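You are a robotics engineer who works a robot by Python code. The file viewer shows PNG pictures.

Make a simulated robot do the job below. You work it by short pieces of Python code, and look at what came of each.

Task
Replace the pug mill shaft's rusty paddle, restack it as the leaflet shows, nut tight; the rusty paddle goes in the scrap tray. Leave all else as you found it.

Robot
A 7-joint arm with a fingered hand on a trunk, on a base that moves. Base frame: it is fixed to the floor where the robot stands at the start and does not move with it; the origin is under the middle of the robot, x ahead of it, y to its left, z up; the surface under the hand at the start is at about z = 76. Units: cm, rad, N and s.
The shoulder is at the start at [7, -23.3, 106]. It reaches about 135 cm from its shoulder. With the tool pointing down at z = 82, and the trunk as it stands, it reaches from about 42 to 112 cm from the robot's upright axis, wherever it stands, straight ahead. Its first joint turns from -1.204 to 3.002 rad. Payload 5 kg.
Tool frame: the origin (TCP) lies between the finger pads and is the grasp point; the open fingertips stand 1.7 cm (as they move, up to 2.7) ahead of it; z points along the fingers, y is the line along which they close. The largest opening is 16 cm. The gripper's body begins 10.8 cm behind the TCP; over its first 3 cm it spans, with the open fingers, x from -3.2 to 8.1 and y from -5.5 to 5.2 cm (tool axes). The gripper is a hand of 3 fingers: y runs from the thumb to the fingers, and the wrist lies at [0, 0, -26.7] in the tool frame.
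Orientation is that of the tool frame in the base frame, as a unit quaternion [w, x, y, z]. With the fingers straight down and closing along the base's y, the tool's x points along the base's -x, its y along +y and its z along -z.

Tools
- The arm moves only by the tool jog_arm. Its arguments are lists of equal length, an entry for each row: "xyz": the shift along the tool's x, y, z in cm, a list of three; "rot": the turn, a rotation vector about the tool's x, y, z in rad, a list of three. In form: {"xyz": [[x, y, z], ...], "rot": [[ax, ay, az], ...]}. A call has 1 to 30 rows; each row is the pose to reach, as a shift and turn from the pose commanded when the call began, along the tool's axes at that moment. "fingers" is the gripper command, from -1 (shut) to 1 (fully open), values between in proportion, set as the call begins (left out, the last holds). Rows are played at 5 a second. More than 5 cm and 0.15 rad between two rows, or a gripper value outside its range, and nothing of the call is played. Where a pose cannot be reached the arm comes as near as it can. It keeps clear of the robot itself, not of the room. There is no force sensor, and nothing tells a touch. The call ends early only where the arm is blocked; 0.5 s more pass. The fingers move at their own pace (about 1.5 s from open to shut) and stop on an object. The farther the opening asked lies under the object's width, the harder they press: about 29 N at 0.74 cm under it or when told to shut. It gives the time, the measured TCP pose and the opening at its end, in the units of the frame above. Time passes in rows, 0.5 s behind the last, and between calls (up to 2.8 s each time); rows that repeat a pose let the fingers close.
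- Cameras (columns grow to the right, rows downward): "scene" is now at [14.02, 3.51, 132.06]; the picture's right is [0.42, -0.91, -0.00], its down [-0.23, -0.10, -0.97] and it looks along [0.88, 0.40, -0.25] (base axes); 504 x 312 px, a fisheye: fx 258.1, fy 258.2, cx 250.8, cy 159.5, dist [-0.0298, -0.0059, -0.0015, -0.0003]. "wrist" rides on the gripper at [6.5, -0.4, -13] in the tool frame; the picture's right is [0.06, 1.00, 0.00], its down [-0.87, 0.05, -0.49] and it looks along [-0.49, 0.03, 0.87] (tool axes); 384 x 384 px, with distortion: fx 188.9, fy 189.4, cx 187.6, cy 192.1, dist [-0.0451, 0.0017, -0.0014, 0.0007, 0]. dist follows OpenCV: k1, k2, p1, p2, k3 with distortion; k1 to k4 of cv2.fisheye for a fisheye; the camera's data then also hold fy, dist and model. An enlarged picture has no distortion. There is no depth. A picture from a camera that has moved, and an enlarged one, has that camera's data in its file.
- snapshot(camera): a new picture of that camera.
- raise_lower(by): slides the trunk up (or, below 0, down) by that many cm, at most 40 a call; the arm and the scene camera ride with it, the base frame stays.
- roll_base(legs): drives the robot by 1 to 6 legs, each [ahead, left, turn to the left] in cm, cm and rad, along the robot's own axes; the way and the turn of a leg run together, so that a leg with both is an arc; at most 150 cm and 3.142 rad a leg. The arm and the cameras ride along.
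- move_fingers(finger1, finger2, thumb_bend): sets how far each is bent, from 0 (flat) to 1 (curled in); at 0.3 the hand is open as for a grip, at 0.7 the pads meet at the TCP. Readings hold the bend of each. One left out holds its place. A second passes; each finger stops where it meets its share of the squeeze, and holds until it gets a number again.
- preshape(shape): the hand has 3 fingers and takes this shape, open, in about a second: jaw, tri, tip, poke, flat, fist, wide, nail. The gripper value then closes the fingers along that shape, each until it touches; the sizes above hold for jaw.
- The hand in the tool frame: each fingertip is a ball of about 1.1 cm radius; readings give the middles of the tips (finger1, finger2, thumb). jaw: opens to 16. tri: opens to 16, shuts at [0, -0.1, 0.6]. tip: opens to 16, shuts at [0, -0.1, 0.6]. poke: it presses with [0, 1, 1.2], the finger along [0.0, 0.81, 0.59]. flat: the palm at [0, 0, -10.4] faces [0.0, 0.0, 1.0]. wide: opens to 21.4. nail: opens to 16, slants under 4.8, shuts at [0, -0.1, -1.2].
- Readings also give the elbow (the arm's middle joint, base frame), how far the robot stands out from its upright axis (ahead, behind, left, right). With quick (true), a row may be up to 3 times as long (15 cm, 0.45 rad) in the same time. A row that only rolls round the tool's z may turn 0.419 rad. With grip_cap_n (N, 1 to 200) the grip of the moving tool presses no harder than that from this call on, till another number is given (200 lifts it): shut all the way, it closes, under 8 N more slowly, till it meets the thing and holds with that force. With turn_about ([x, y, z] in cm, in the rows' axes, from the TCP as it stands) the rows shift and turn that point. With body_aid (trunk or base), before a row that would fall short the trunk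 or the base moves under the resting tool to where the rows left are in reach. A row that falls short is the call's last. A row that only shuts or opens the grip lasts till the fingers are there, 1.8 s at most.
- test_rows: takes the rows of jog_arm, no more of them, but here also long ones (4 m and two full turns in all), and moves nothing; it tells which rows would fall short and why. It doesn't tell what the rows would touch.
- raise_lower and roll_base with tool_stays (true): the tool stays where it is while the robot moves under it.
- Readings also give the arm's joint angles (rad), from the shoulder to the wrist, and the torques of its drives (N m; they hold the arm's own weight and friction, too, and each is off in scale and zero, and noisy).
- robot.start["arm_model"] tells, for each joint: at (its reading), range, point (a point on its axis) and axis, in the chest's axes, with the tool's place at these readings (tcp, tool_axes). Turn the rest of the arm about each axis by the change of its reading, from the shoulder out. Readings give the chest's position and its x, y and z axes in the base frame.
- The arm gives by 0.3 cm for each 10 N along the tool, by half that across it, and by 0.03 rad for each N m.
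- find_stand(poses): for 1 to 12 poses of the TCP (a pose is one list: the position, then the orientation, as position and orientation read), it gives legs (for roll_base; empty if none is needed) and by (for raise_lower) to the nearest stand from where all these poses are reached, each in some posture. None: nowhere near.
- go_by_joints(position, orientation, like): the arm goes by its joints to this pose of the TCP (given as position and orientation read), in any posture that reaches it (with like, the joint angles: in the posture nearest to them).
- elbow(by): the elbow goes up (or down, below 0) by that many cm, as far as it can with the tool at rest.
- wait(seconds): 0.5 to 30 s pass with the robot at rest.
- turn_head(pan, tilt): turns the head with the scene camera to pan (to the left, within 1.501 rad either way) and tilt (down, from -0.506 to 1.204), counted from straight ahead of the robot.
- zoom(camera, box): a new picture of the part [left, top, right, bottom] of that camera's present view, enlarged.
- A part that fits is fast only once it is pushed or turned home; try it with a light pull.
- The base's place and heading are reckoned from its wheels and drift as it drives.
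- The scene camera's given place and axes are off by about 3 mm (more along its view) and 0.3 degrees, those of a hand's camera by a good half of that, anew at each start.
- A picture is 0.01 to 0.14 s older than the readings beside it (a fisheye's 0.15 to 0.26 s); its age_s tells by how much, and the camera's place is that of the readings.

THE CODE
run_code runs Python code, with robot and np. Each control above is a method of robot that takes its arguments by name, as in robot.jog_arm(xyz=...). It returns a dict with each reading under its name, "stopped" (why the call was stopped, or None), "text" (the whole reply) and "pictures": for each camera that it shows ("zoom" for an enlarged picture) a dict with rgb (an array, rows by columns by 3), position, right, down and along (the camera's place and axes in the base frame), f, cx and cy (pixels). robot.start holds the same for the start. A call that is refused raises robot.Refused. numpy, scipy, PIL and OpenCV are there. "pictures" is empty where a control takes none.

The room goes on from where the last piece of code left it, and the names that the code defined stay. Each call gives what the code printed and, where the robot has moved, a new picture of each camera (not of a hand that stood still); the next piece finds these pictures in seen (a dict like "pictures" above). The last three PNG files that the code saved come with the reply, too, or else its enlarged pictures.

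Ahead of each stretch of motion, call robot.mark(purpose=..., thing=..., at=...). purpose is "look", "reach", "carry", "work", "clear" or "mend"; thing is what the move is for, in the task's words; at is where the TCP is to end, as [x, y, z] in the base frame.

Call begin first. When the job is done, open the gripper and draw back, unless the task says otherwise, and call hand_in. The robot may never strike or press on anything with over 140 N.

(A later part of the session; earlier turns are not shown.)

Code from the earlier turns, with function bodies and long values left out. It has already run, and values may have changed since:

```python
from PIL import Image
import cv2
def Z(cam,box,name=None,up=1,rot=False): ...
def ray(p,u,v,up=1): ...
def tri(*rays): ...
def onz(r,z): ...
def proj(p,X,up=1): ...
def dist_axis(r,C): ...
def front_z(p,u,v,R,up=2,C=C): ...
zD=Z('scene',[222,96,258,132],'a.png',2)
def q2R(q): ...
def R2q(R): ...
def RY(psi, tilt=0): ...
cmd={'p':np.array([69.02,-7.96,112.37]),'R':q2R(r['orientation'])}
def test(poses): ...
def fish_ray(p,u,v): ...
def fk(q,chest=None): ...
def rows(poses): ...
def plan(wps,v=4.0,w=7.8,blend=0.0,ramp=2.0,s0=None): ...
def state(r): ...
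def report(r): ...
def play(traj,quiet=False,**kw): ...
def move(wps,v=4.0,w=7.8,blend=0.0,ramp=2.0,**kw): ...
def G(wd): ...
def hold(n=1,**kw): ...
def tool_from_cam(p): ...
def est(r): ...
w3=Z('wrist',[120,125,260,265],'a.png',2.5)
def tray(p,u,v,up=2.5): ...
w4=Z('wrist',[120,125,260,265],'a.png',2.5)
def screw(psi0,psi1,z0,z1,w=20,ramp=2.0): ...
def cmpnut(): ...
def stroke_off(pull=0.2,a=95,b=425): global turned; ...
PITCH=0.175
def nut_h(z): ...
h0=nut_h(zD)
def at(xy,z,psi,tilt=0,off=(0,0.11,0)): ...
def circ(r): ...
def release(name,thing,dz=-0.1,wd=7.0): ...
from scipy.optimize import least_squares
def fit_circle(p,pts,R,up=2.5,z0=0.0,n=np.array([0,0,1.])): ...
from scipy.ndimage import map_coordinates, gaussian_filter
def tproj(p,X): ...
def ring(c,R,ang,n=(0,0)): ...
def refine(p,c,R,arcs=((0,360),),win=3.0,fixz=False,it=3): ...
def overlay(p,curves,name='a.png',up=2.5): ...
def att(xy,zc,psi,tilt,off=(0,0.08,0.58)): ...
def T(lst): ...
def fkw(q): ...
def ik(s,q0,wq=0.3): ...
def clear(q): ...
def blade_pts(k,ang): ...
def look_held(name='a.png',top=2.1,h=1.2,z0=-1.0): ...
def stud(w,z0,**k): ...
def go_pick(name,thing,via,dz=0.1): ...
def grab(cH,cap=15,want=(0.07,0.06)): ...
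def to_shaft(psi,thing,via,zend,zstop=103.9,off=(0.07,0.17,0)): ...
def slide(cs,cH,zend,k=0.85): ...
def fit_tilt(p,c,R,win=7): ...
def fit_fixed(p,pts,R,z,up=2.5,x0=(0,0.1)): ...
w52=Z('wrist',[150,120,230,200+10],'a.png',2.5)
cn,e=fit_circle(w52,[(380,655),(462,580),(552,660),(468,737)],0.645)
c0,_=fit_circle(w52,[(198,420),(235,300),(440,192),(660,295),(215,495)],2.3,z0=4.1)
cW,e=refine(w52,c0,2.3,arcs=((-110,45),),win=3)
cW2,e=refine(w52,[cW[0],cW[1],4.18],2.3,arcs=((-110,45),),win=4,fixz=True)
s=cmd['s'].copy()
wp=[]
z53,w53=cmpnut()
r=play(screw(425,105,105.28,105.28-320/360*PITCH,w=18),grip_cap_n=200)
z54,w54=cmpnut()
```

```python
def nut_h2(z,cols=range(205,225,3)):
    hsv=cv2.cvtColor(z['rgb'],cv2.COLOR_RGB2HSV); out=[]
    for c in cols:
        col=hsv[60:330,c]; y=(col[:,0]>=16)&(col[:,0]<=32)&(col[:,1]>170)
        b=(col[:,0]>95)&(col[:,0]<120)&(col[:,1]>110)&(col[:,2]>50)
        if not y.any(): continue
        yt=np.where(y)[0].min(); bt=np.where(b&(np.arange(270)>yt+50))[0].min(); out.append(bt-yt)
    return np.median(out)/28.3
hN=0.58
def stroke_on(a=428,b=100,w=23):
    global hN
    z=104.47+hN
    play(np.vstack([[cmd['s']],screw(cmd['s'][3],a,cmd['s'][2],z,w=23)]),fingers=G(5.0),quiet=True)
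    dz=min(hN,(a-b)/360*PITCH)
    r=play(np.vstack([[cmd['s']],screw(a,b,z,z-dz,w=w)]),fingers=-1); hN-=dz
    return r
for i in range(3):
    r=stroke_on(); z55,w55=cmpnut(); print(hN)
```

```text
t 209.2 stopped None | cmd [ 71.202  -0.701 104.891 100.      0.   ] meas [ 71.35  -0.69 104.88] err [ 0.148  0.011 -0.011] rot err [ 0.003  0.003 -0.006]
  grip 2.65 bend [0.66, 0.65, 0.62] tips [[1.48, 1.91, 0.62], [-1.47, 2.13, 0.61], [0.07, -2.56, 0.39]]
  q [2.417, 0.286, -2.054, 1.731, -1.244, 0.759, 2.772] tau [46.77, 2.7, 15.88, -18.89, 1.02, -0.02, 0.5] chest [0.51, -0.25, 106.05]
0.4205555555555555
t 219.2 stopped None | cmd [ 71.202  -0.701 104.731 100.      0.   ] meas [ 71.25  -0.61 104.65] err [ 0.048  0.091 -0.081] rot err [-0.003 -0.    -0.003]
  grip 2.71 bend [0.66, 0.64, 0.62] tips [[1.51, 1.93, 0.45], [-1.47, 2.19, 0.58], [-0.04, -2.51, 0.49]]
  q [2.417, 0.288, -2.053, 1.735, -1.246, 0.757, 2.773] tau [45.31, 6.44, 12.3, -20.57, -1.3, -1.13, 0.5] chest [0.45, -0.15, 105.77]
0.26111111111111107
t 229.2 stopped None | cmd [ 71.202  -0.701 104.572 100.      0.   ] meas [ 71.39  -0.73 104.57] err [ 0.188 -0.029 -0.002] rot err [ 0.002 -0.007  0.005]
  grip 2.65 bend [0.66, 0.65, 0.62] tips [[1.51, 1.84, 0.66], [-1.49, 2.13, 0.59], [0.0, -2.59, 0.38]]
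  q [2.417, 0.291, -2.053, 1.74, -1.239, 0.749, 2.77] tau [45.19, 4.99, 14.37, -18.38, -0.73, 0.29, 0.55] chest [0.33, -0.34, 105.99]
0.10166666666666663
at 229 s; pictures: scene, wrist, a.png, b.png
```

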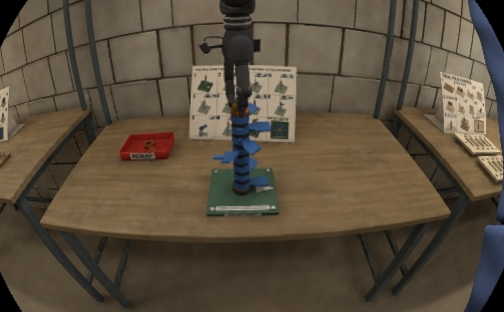

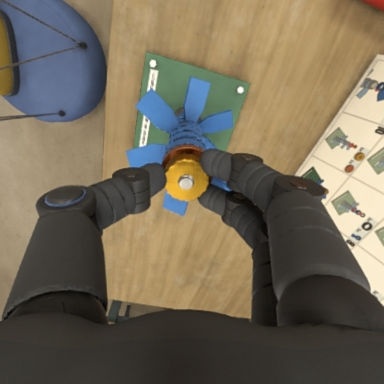

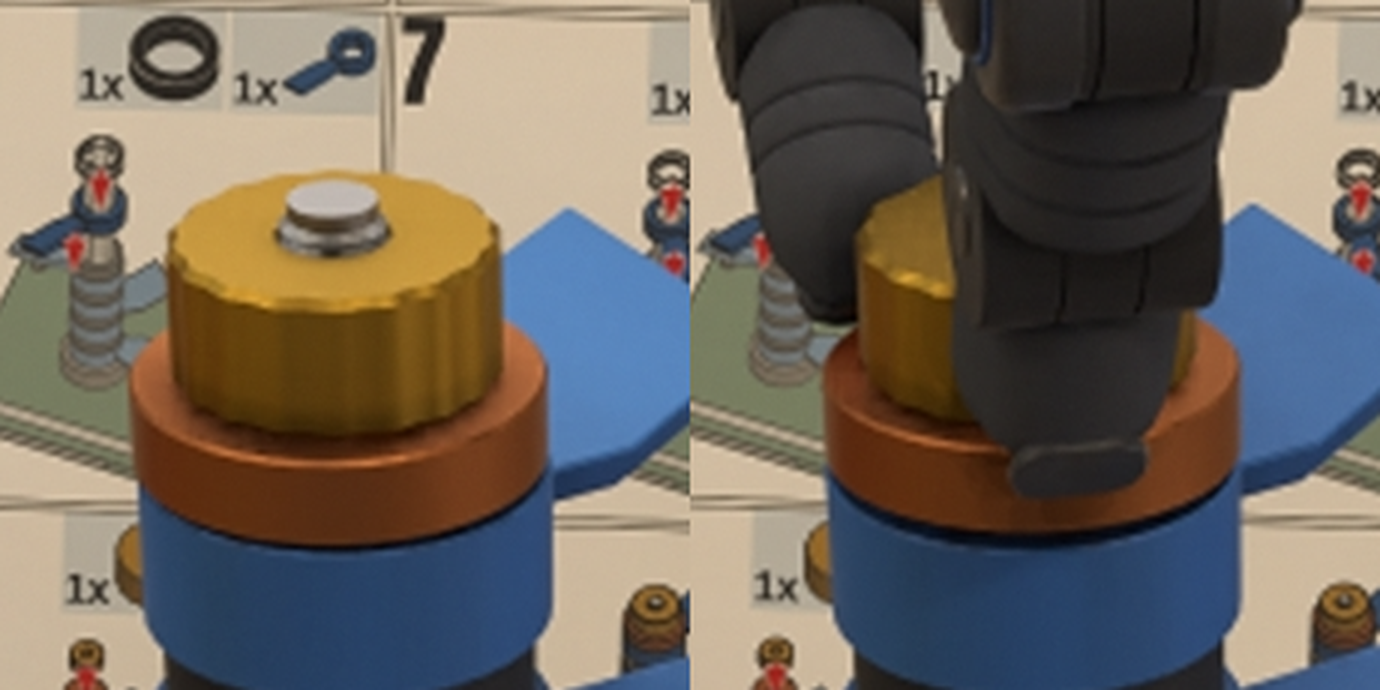

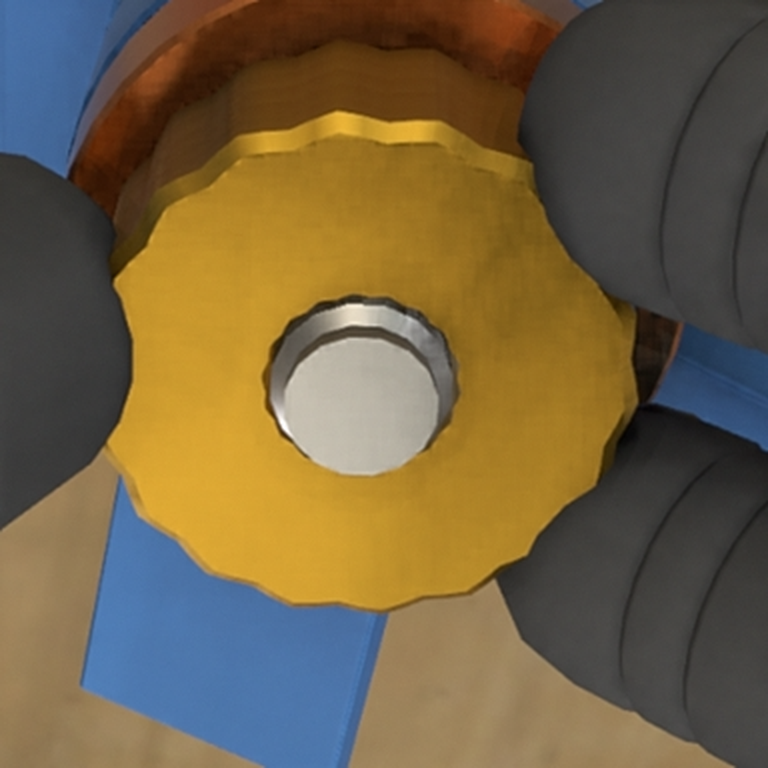

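```python
r=play(np.vstack([[cmd['s']],screw(cmd['s'][3],400,cmd['s'][2],104.68,w=23)]),fingers=G(5.0))
z56,w56=cmpnut()
```

```text
t 234.0 stopped None | cmd [ 71.243  -0.588 104.68  400.      0.   ] meas [ 71.35  -0.6  104.73] err [ 0.107 -0.012  0.05 ] rot err [-0.002 -0.001  0.004]
  grip 5.17 bend [0.58, 0.57, 0.57] tips [[1.49, 3.59, 0.56], [-1.54, 3.65, 0.59], [0.0, -3.67, 0.43]]
  q [2.681, 0.101, -2.487, 1.792, -0.623, 0.93, -2.222] tau [38.41, 9.59, 6.76, -21.3, -0.13, 0.53, 0.37] chest [0.28, -0.35, 105.94]
at 234 s; pictures: scene, wrist, a.png, b.png
```

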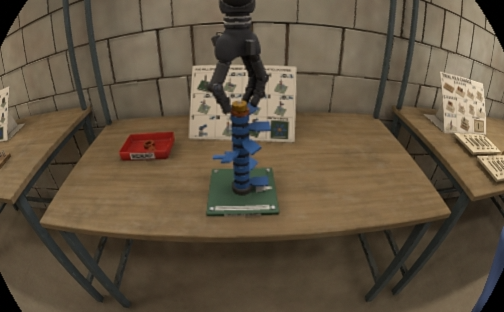

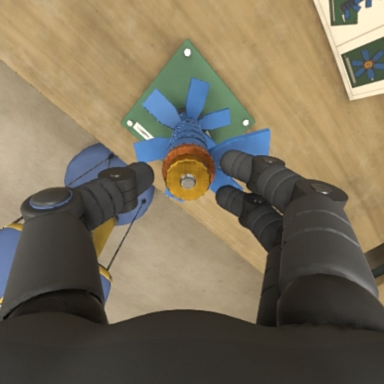

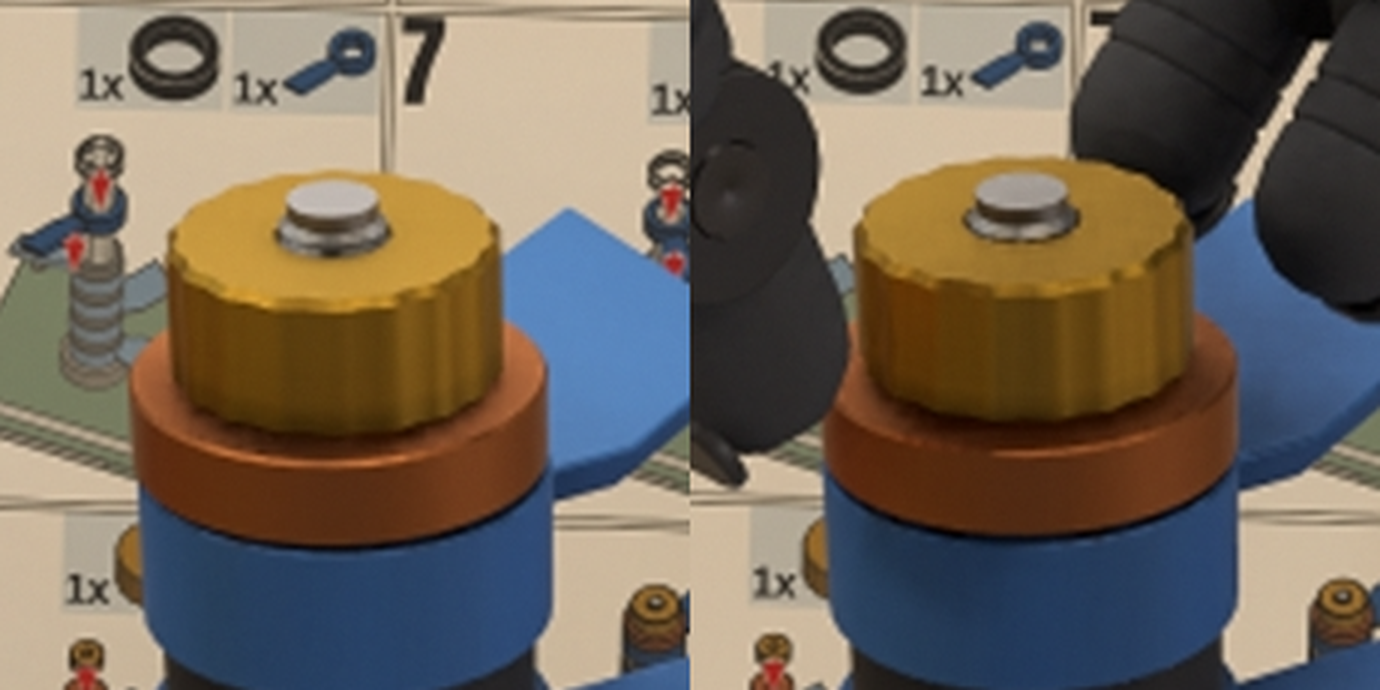

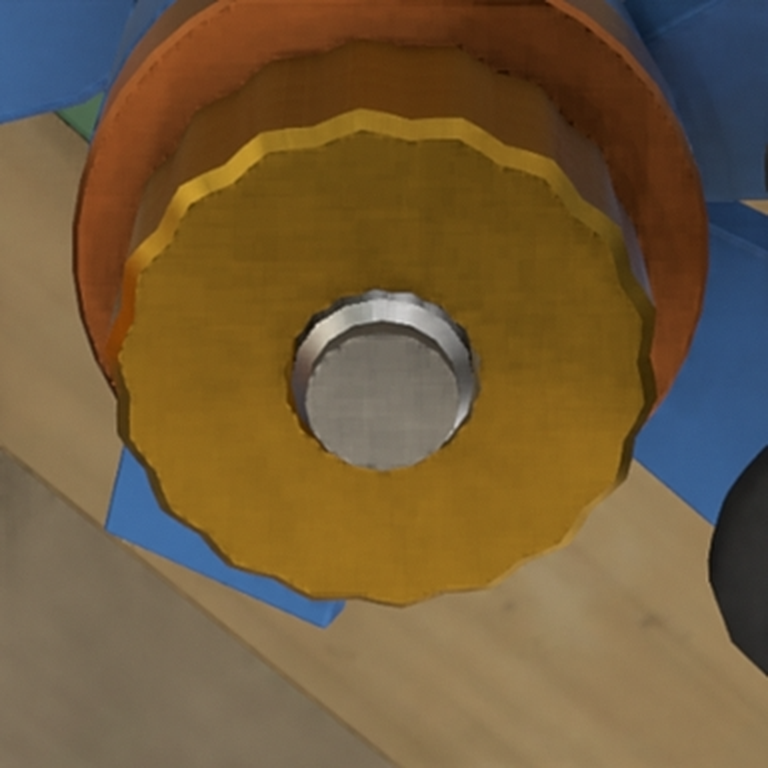

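```python
def flute_phase(w):
    """angle of the nut's 18 flutes in the tool frame (deg, mod 20), from its top face outline"""
    c,e=refine(w,[0.0,0.08,0.3],0.645,win=14); c,e=refine(w,c,0.645,win=3)
    im=gaussian_filter(w['rgb'].astype(float),(0.6,0.6,0))
    ang=np.r_[np.arange(-50,35,1.),np.arange(150,230,1.)]; rr=np.arange(1.55,1.95,0.005); R=[]
    for a in ang:
        P=tproj(w,np.c_[c[0]+rr*np.cos(np.radians(a)),c[1]+rr*np.sin(np.radians(a)),np.full(len(rr),c[2])])
        v=np.array([map_coordinates(im[...,k],[P[:,1],P[:,0]],order=1) for k in range(3)]); g=(np.gradient(v,axis=1)**2).sum(0); R.append(rr[np.argmax(g)])
    R=np.array(R); m=ang>100; A=np.c_[np.cos(np.radians(18*ang[m])),np.sin(np.radians(18*ang[m])),np.ones(m.sum()),ang[m]-190,(ang[m]-190)**2]
    k=np.linalg.lstsq(A,R[m],rcond=None)[0]; return round(float(np.degrees(np.arctan2(k[1],k[0]))/18%20),1),round(float(np.hypot(k[0],k[1])),3),c
print(flute_phase(w56))
s=cmd['s'].copy(); s[2]=104.56; play([s],quiet=True)
r=play(np.vstack([[cmd['s']]*3,screw(400,270,104.56,104.5,w=16)]),fingers=-1)
z57,w57=cmpnut(); print(flute_phase(w57))
```

```text
(12.9, 0.027, array([-0.335,  0.061,  0.875]))
t 239.2 stopped None | cmd [ 71.44  -0.68 104.5  270.     0.  ] meas [ 71.52  -0.93 104.5 ] err [ 0.08 -0.25  0.  ] rot err [ 0.001  0.007 -0.006]
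  grip 2.79 bend [0.65, 0.64, 0.63] tips [[1.53, 2.15, 0.48], [-1.5, 2.26, 0.58], [0.05, -2.46, 0.39]]
  q [2.403, 0.29, -2.042, 1.724, -1.264, 0.754, -0.209] tau [43.8, 0.84, 16.53, -18.29, 1.64, 0.15, 0.45] chest [0.33, -0.23, 105.93]
(12.5, 0.027, array([0.026, 0.099, 0.088]))
at 239 s; pictures: scene, wrist, a.png, b.png
```

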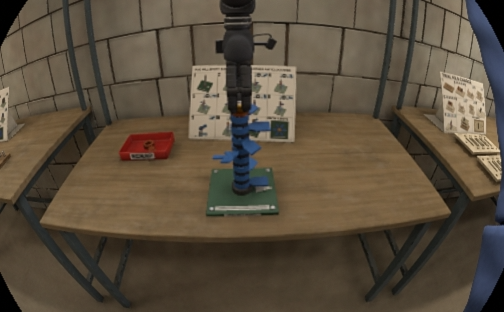

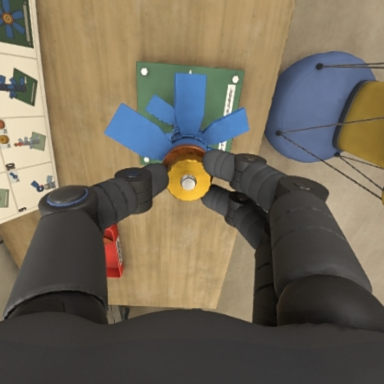

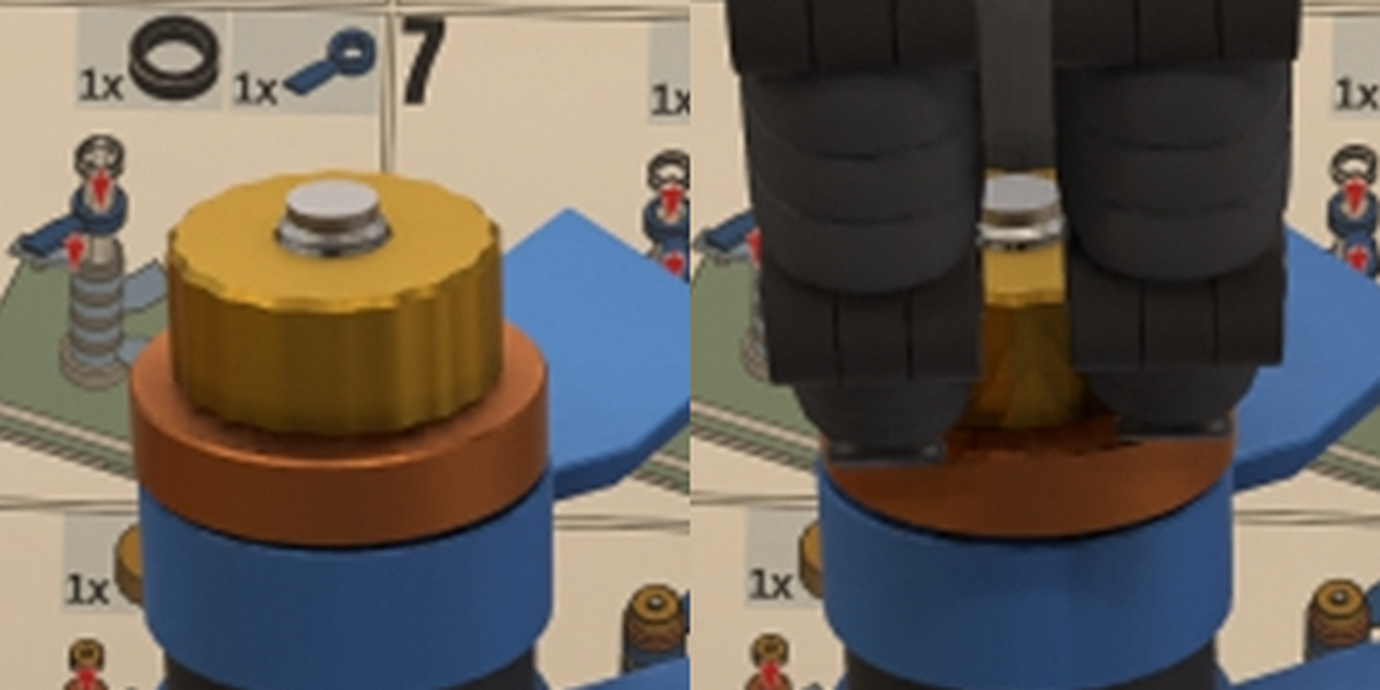

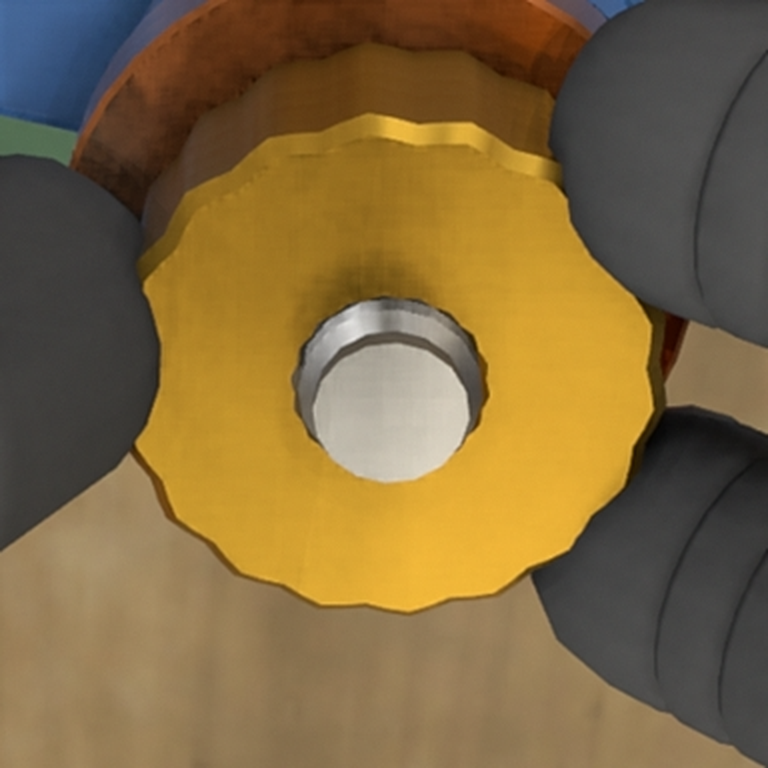

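```python
ph=flute_phase(w57)[0]
for i in range(4):
    a=cmd['s'][3]; r=play(screw(a,a-16,cmd['s'][2],cmd['s'][2]-0.005,w=8,ramp=0.5),quiet=True)
    z58,w58=cmpnut(); p2=flute_phase(w58)
    p,R=state(r); e=(R*cmd['R'].inv()).as_rotvec()
    print(cmd['s'][3],'tau7',r['joint torques'][6],'yaw lag',round(np.degrees(e[2]),2),'phase',p2[:2],r['fingertips'])
    d=(p2[0]-ph+10)%20-10; ph=p2[0]
    if abs(d)>2 or abs(r['joint torques'][6]-0.45)>0.4: break
```

```text
254.0 tau7 0.43 yaw lag 0.06 phase (12.4, 0.028) [[1.53, 2.15, 0.48], [-1.5, 2.26, 0.58], [0.05, -2.46, 0.39]]
238.0 tau7 0.55 yaw lag 0.05 phase (12.1, 0.028) [[1.53, 2.15, 0.48], [-1.5, 2.26, 0.58], [0.05, -2.46, 0.39]]
222.0 tau7 0.82 yaw lag 0.2 phase (10.3, 0.029) [[1.53, 2.15, 0.48], [-1.5, 2.26, 0.58], [0.05, -2.46, 0.39]]
206.0 tau7 0.98 yaw lag 0.35 phase (7.8, 0.027) [[1.51, 1.94, 0.49], [-1.5, 2.26, 0.58], [-0.05, -2.5, 0.33]]
at 243 s; pictures: scene, wrist, a.png, b.png
```

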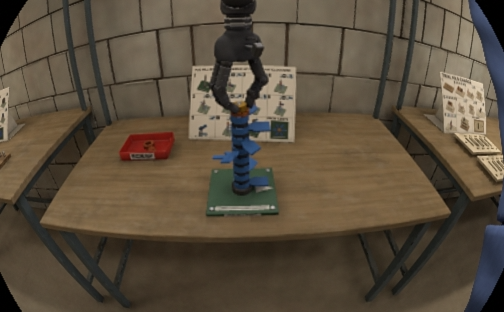

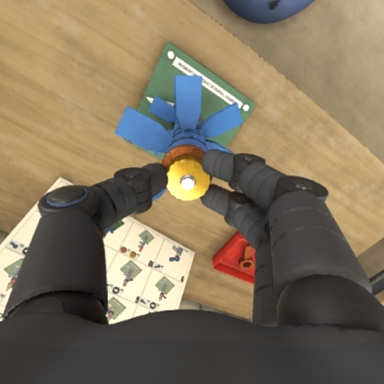

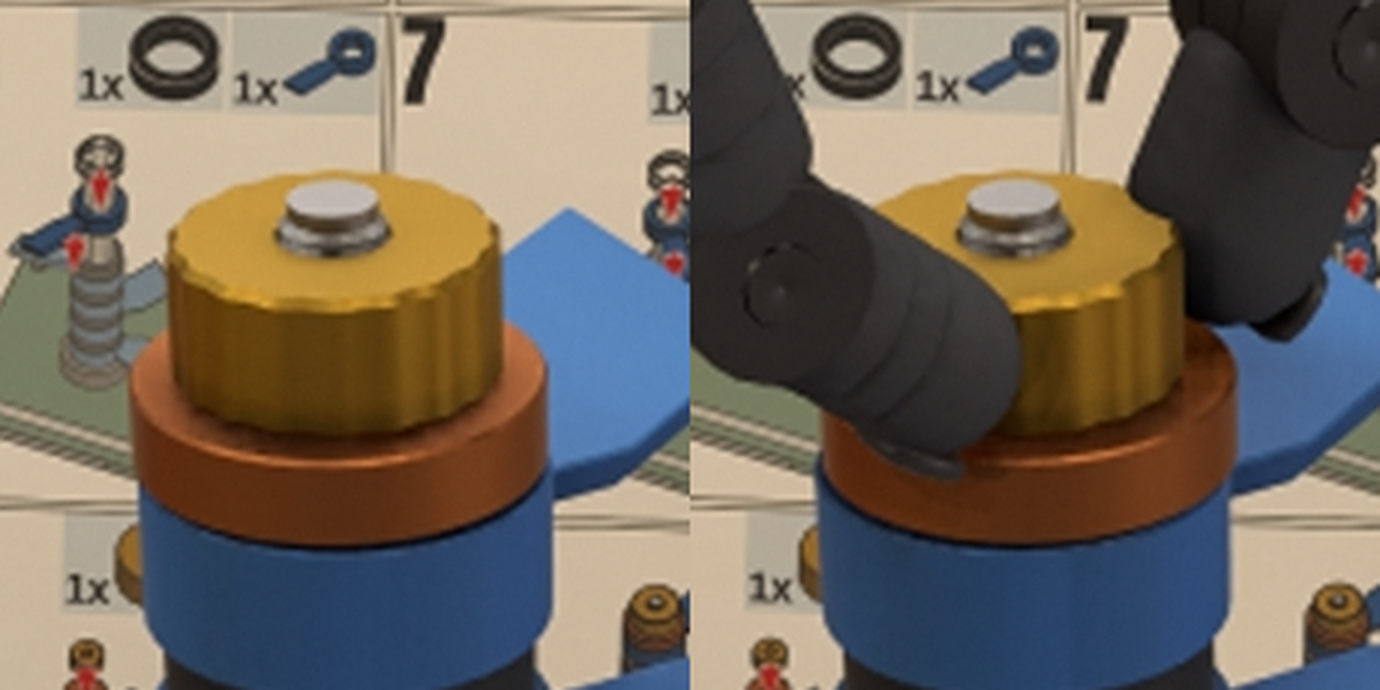

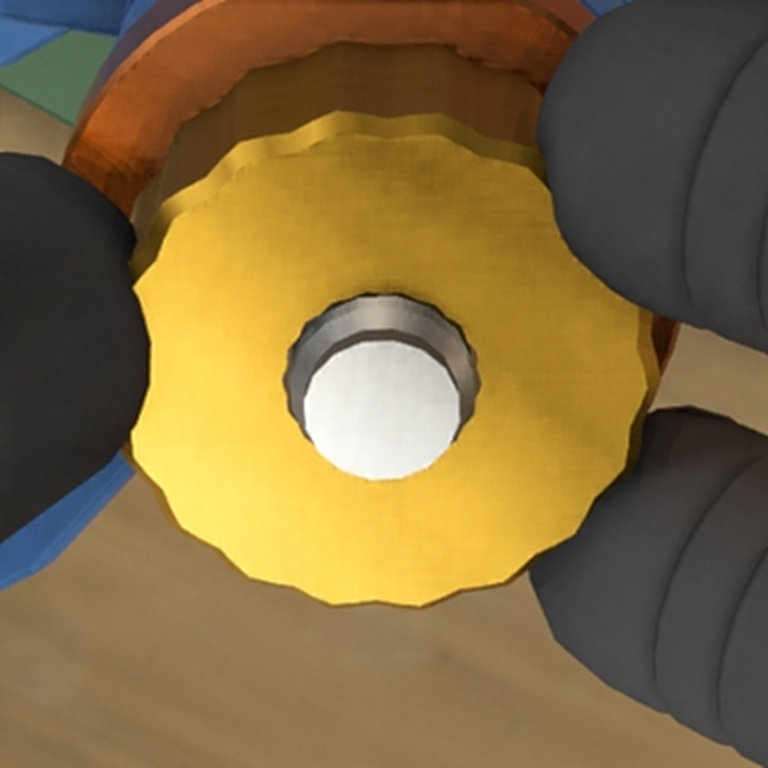

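```python
for i in range(4):
    a=cmd['s'][3]; r=play(screw(a,a-12,cmd['s'][2],cmd['s'][2]-0.004,w=6,ramp=0.5),quiet=True)
    z58,w58=cmpnut(); p2=flute_phase(w58)
    p,R=state(r); e=(R*cmd['R'].inv()).as_rotvec()
    d=(p2[0]-ph+15)%20-15; ph=p2[0]
    print(cmd['s'][3],'tau7',r['joint torques'][6],'yaw lag',round(np.degrees(e[2]),2),'phase',p2[:2],'slip',round(d,1),r['fingertips'])
    if d<-8.5: break
```

```text
194.0 tau7 0.98 yaw lag 1.06 phase (4.2, 0.028) slip -3.6 [[1.51, 1.94, 0.49], [-1.5, 2.26, 0.58], [-0.05, -2.5, 0.33]]
182.0 tau7 0.86 yaw lag 0.64 phase (11.5, 0.028) slip -12.7 [[1.51, 1.78, 0.42], [-1.5, 2.26, 0.58], [-0.05, -2.5, 0.33]]
at 245 s; pictures: scene, wrist, a.png, b.png
```

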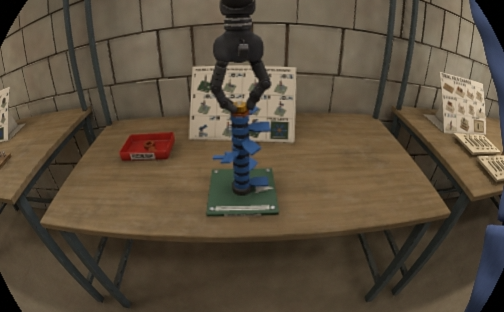

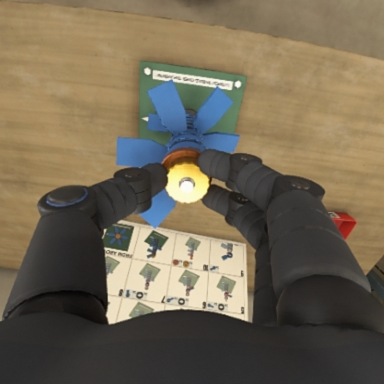

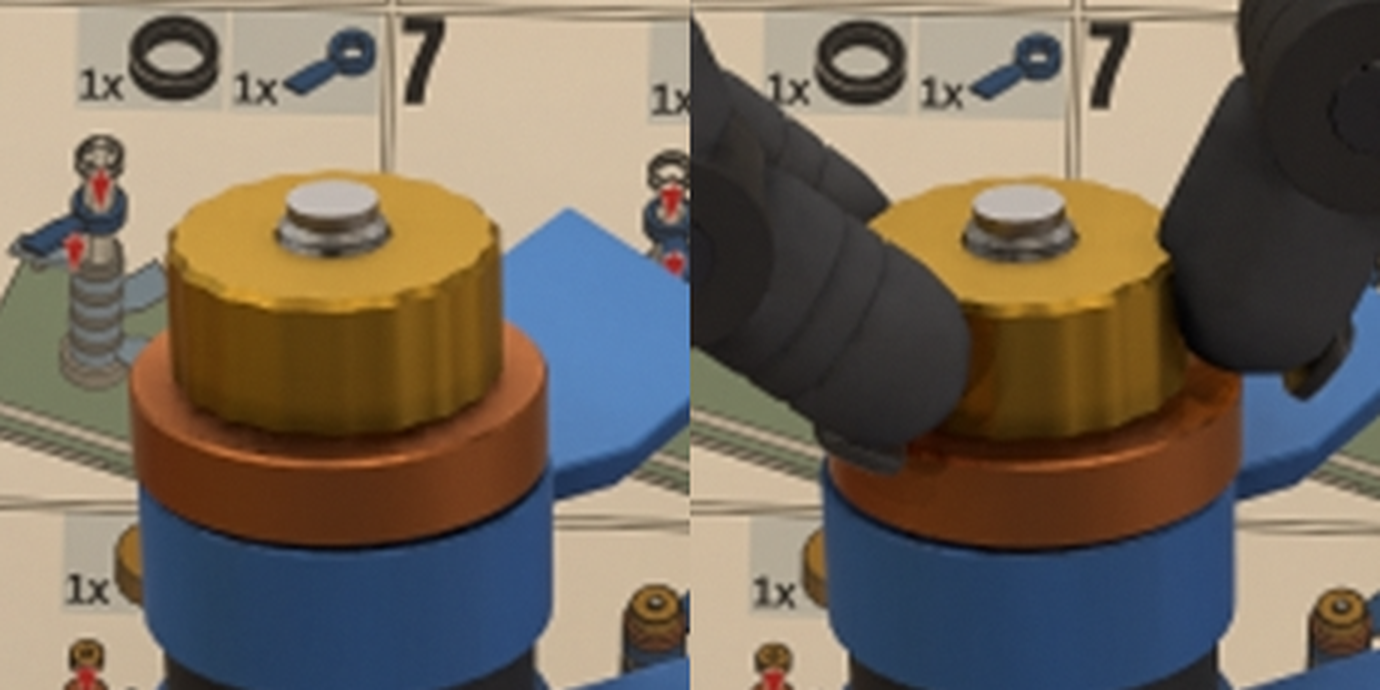

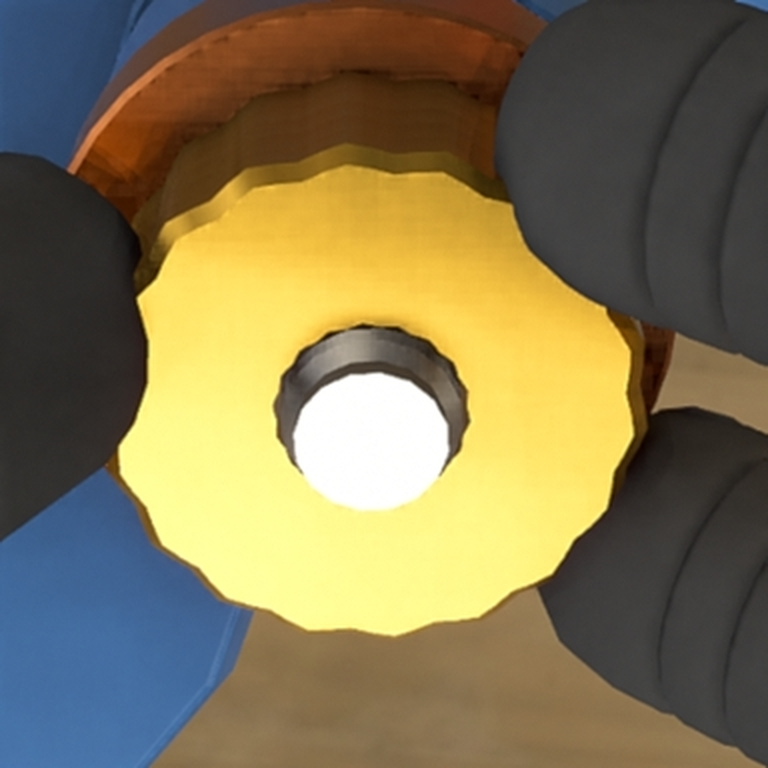

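```python
print('start phase',flute_phase(w3)[:2],flute_phase(w4)[:2])
robot.mark(purpose='clear',thing='nut',at=[64,-14,115])
play([cmd['s']]*3,fingers=G(6.5),quiet=True)
s=cmd['s'].copy(); s[2]=110
r=move([s,[64,-14,115,182,0]],v=[2.5,4],blend=0.5,fingers=1)
zf=Z('scene',[222,96,258,132])
a=zD['rgb'][100:330,140:370]; b=zf['rgb'][100:330,140:370]
Image.fromarray(np.hstack([a,b])).resize((460*3,690),Image.LANCZOS).save('a.png')
zf2=Z('scene',[195,95,290,220],'b.png',2)
wf=seen['wrist'] if False else robot.snapshot(camera='wrist')['pictures']['wrist']
# sub-pixel shifts of stud top and nut faces between the first and the last picture
def shift(A,B,box):
    l,t,rr,bb=box; ga=cv2.cvtColor(A,cv2.COLOR_RGB2GRAY).astype(float); gb=cv2.cvtColor(B,cv2.COLOR_RGB2GRAY).astype(float)
    yy,xx=np.mgrid[t:bb,l:rr]; pa=ga[t:bb,l:rr]; pa=(pa-pa.mean())/pa.std()
    def f(d):
        pb=map_coordinates(gb,[yy+d[1],xx+d[0]],order=3); return (((pb-pb.mean())/pb.std())-pa).ravel()
    best=min((least_squares(f,[dx,dy]) for dx in (-3,0,3) for dy in (-3,0,3)),key=lambda s:s.cost); return best.x.round(2)
for n,box in (('stud top',(236,157,266,173)),('nut front top',(215,192,290,210)),('nut back',(205,154,232,172)),('nut bottom',(215,234,290,250)),('washer bottom',(210,268,295,290))): print(n,shift(zD['rgb'],zf['rgb'],box))
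```

```text
start phase (1.7, 0.015) (1.4, 0.01)
t 249.1 stopped None | cmd [ 64. -14. 115. 182.   0.] meas [ 64.15 -14.06 115.26] err [ 0.15 -0.06  0.26] rot err [ 0.    -0.002  0.001]
  grip 16.01 bend [0.3, 0.3, 0.3] tips [[1.45, 9.09, 0.56], [-1.47, 9.01, 0.64], [-0.05, -9.26, 0.57]]
  q [2.697, 0.449, -2.199, 1.855, -1.295, 0.92, 1.169] tau [34.53, -5.53, 12.15, -19.71, -0.22, 0.42, 0.31] chest [0.34, -0.31, 106.06]
stud top [-2.79 -0.33]
nut front top [-4.17 -0.09]
nut back [-0.11 -1.12]
nut bottom [-3.75 -1.1 ]
washer bottom [-1.46 -1.02]
at 249 s; pictures: scene, wrist, a.png, b.png
```

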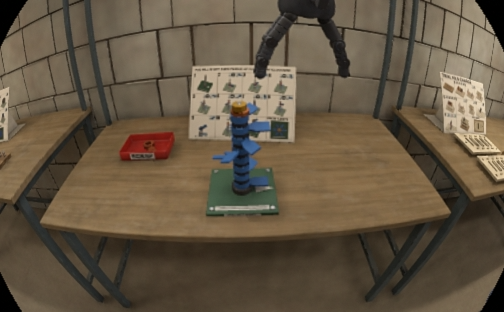

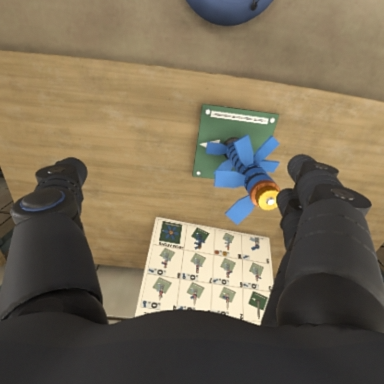

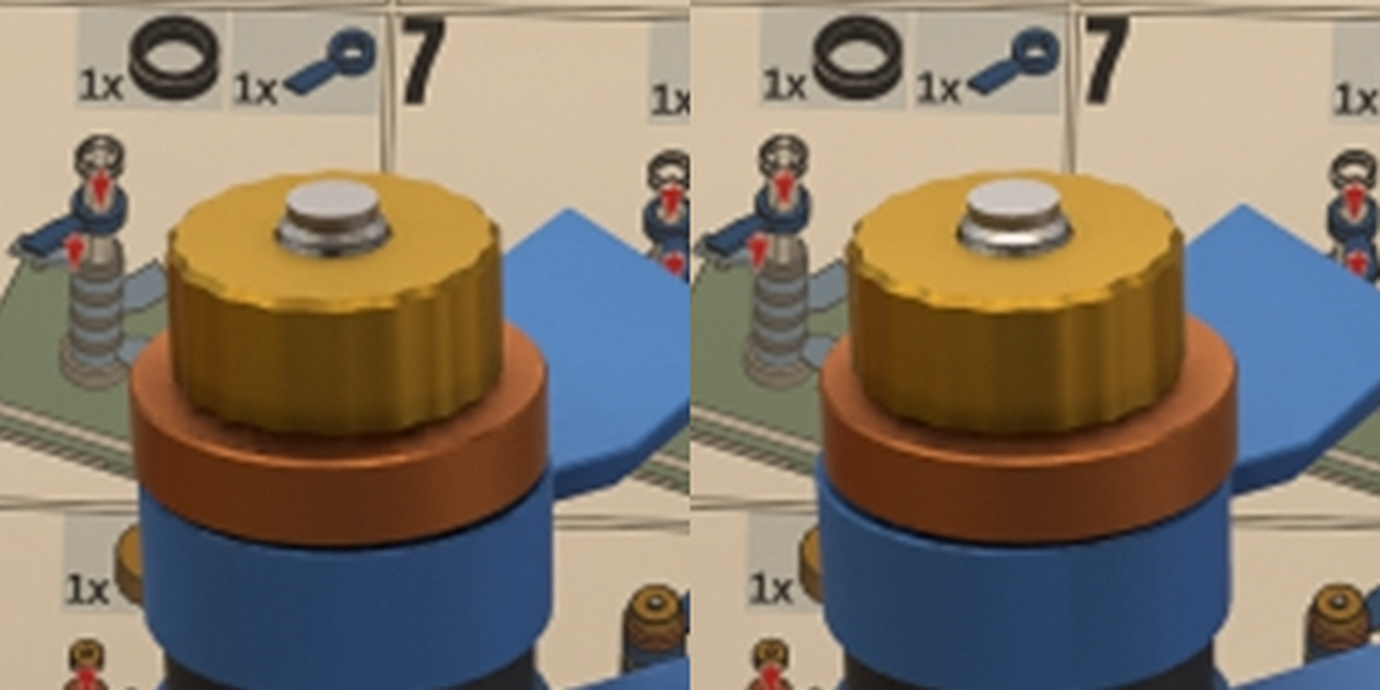

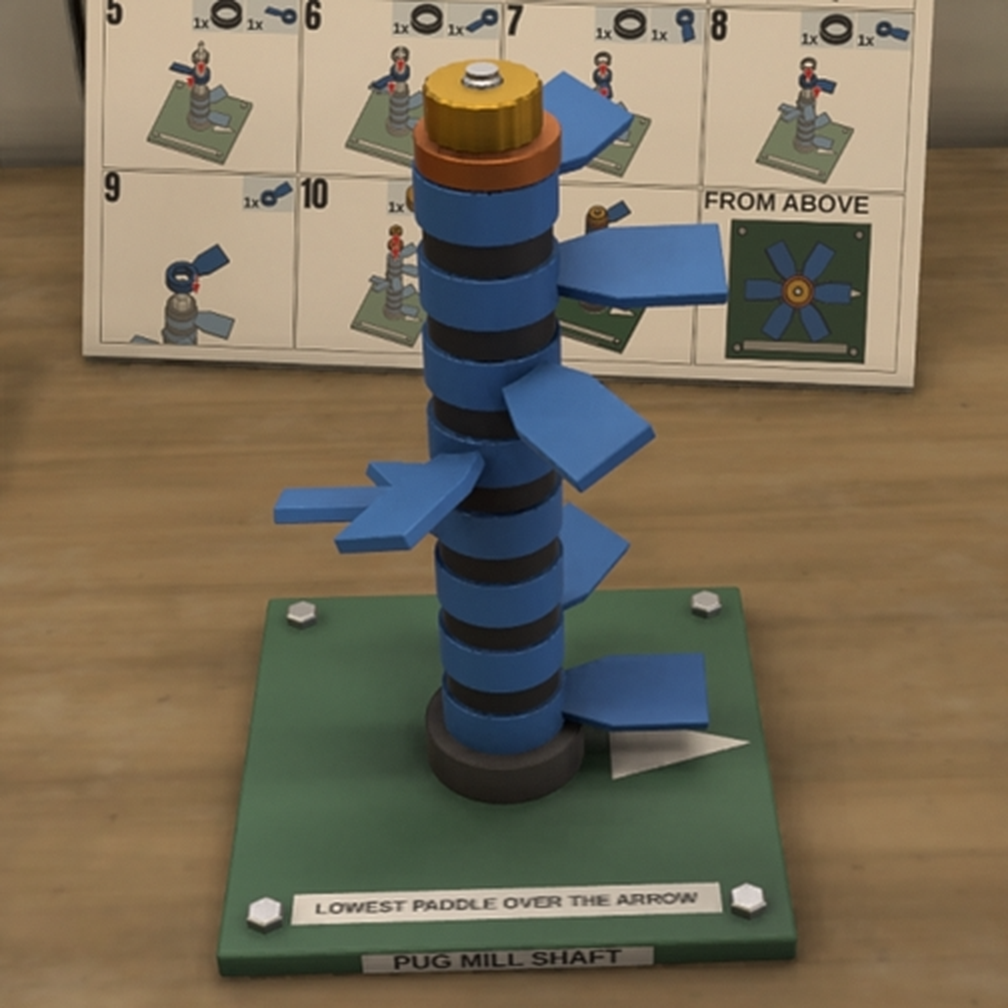

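```python
Z('scene',[190,58,300,146],'a.png',2); Z('scene',[112,122,182,172],'b.png',1.5); Z('wrist',[190,95,310,235],'c.png',2)
print('ok')
```

```text
ok
at 249 s; pictures: a.png, b.png, c.png
```

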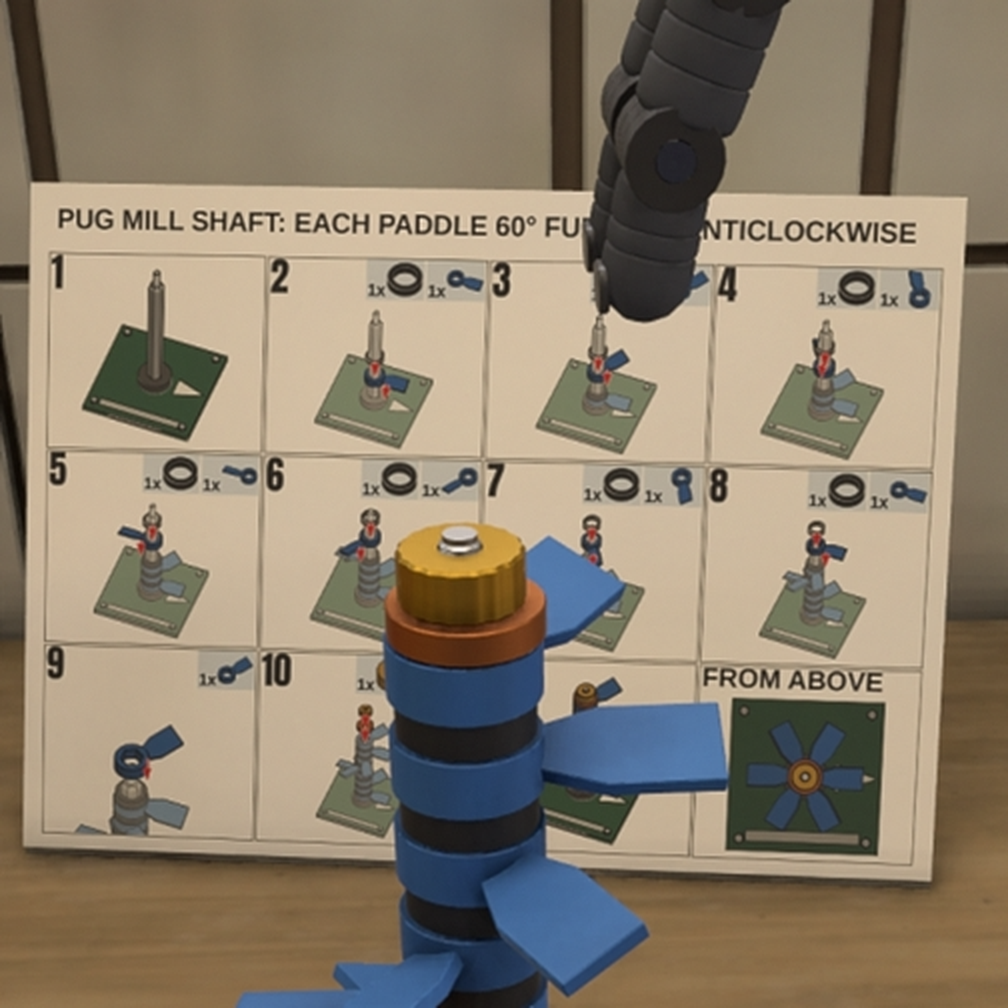

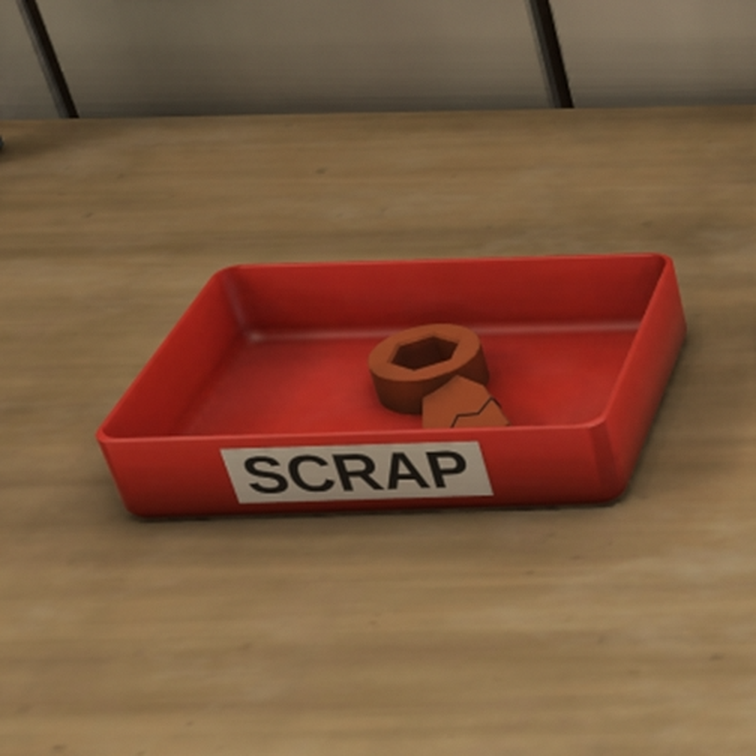

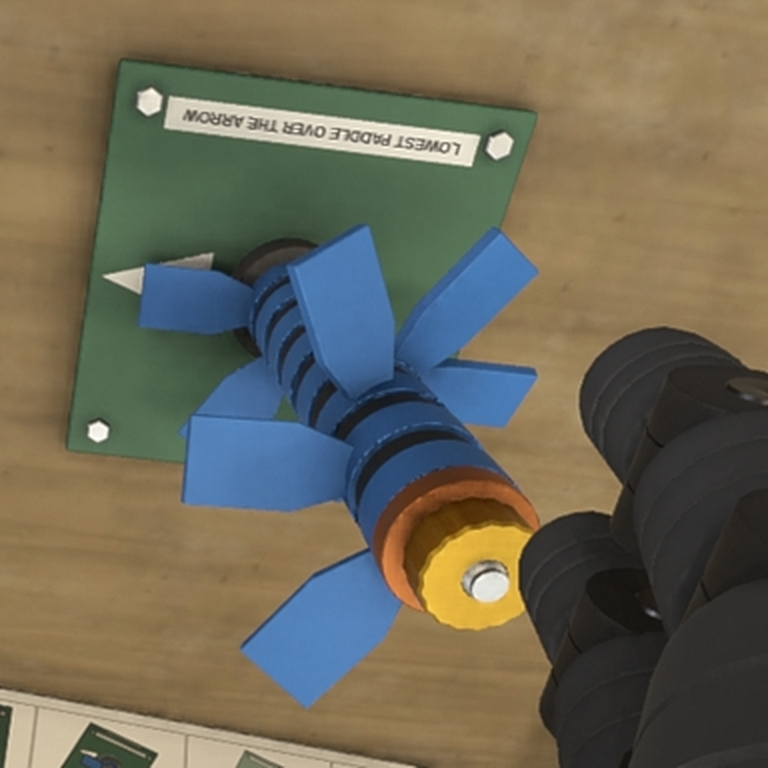

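Request:
hand_in()

```text
Handed in.
```

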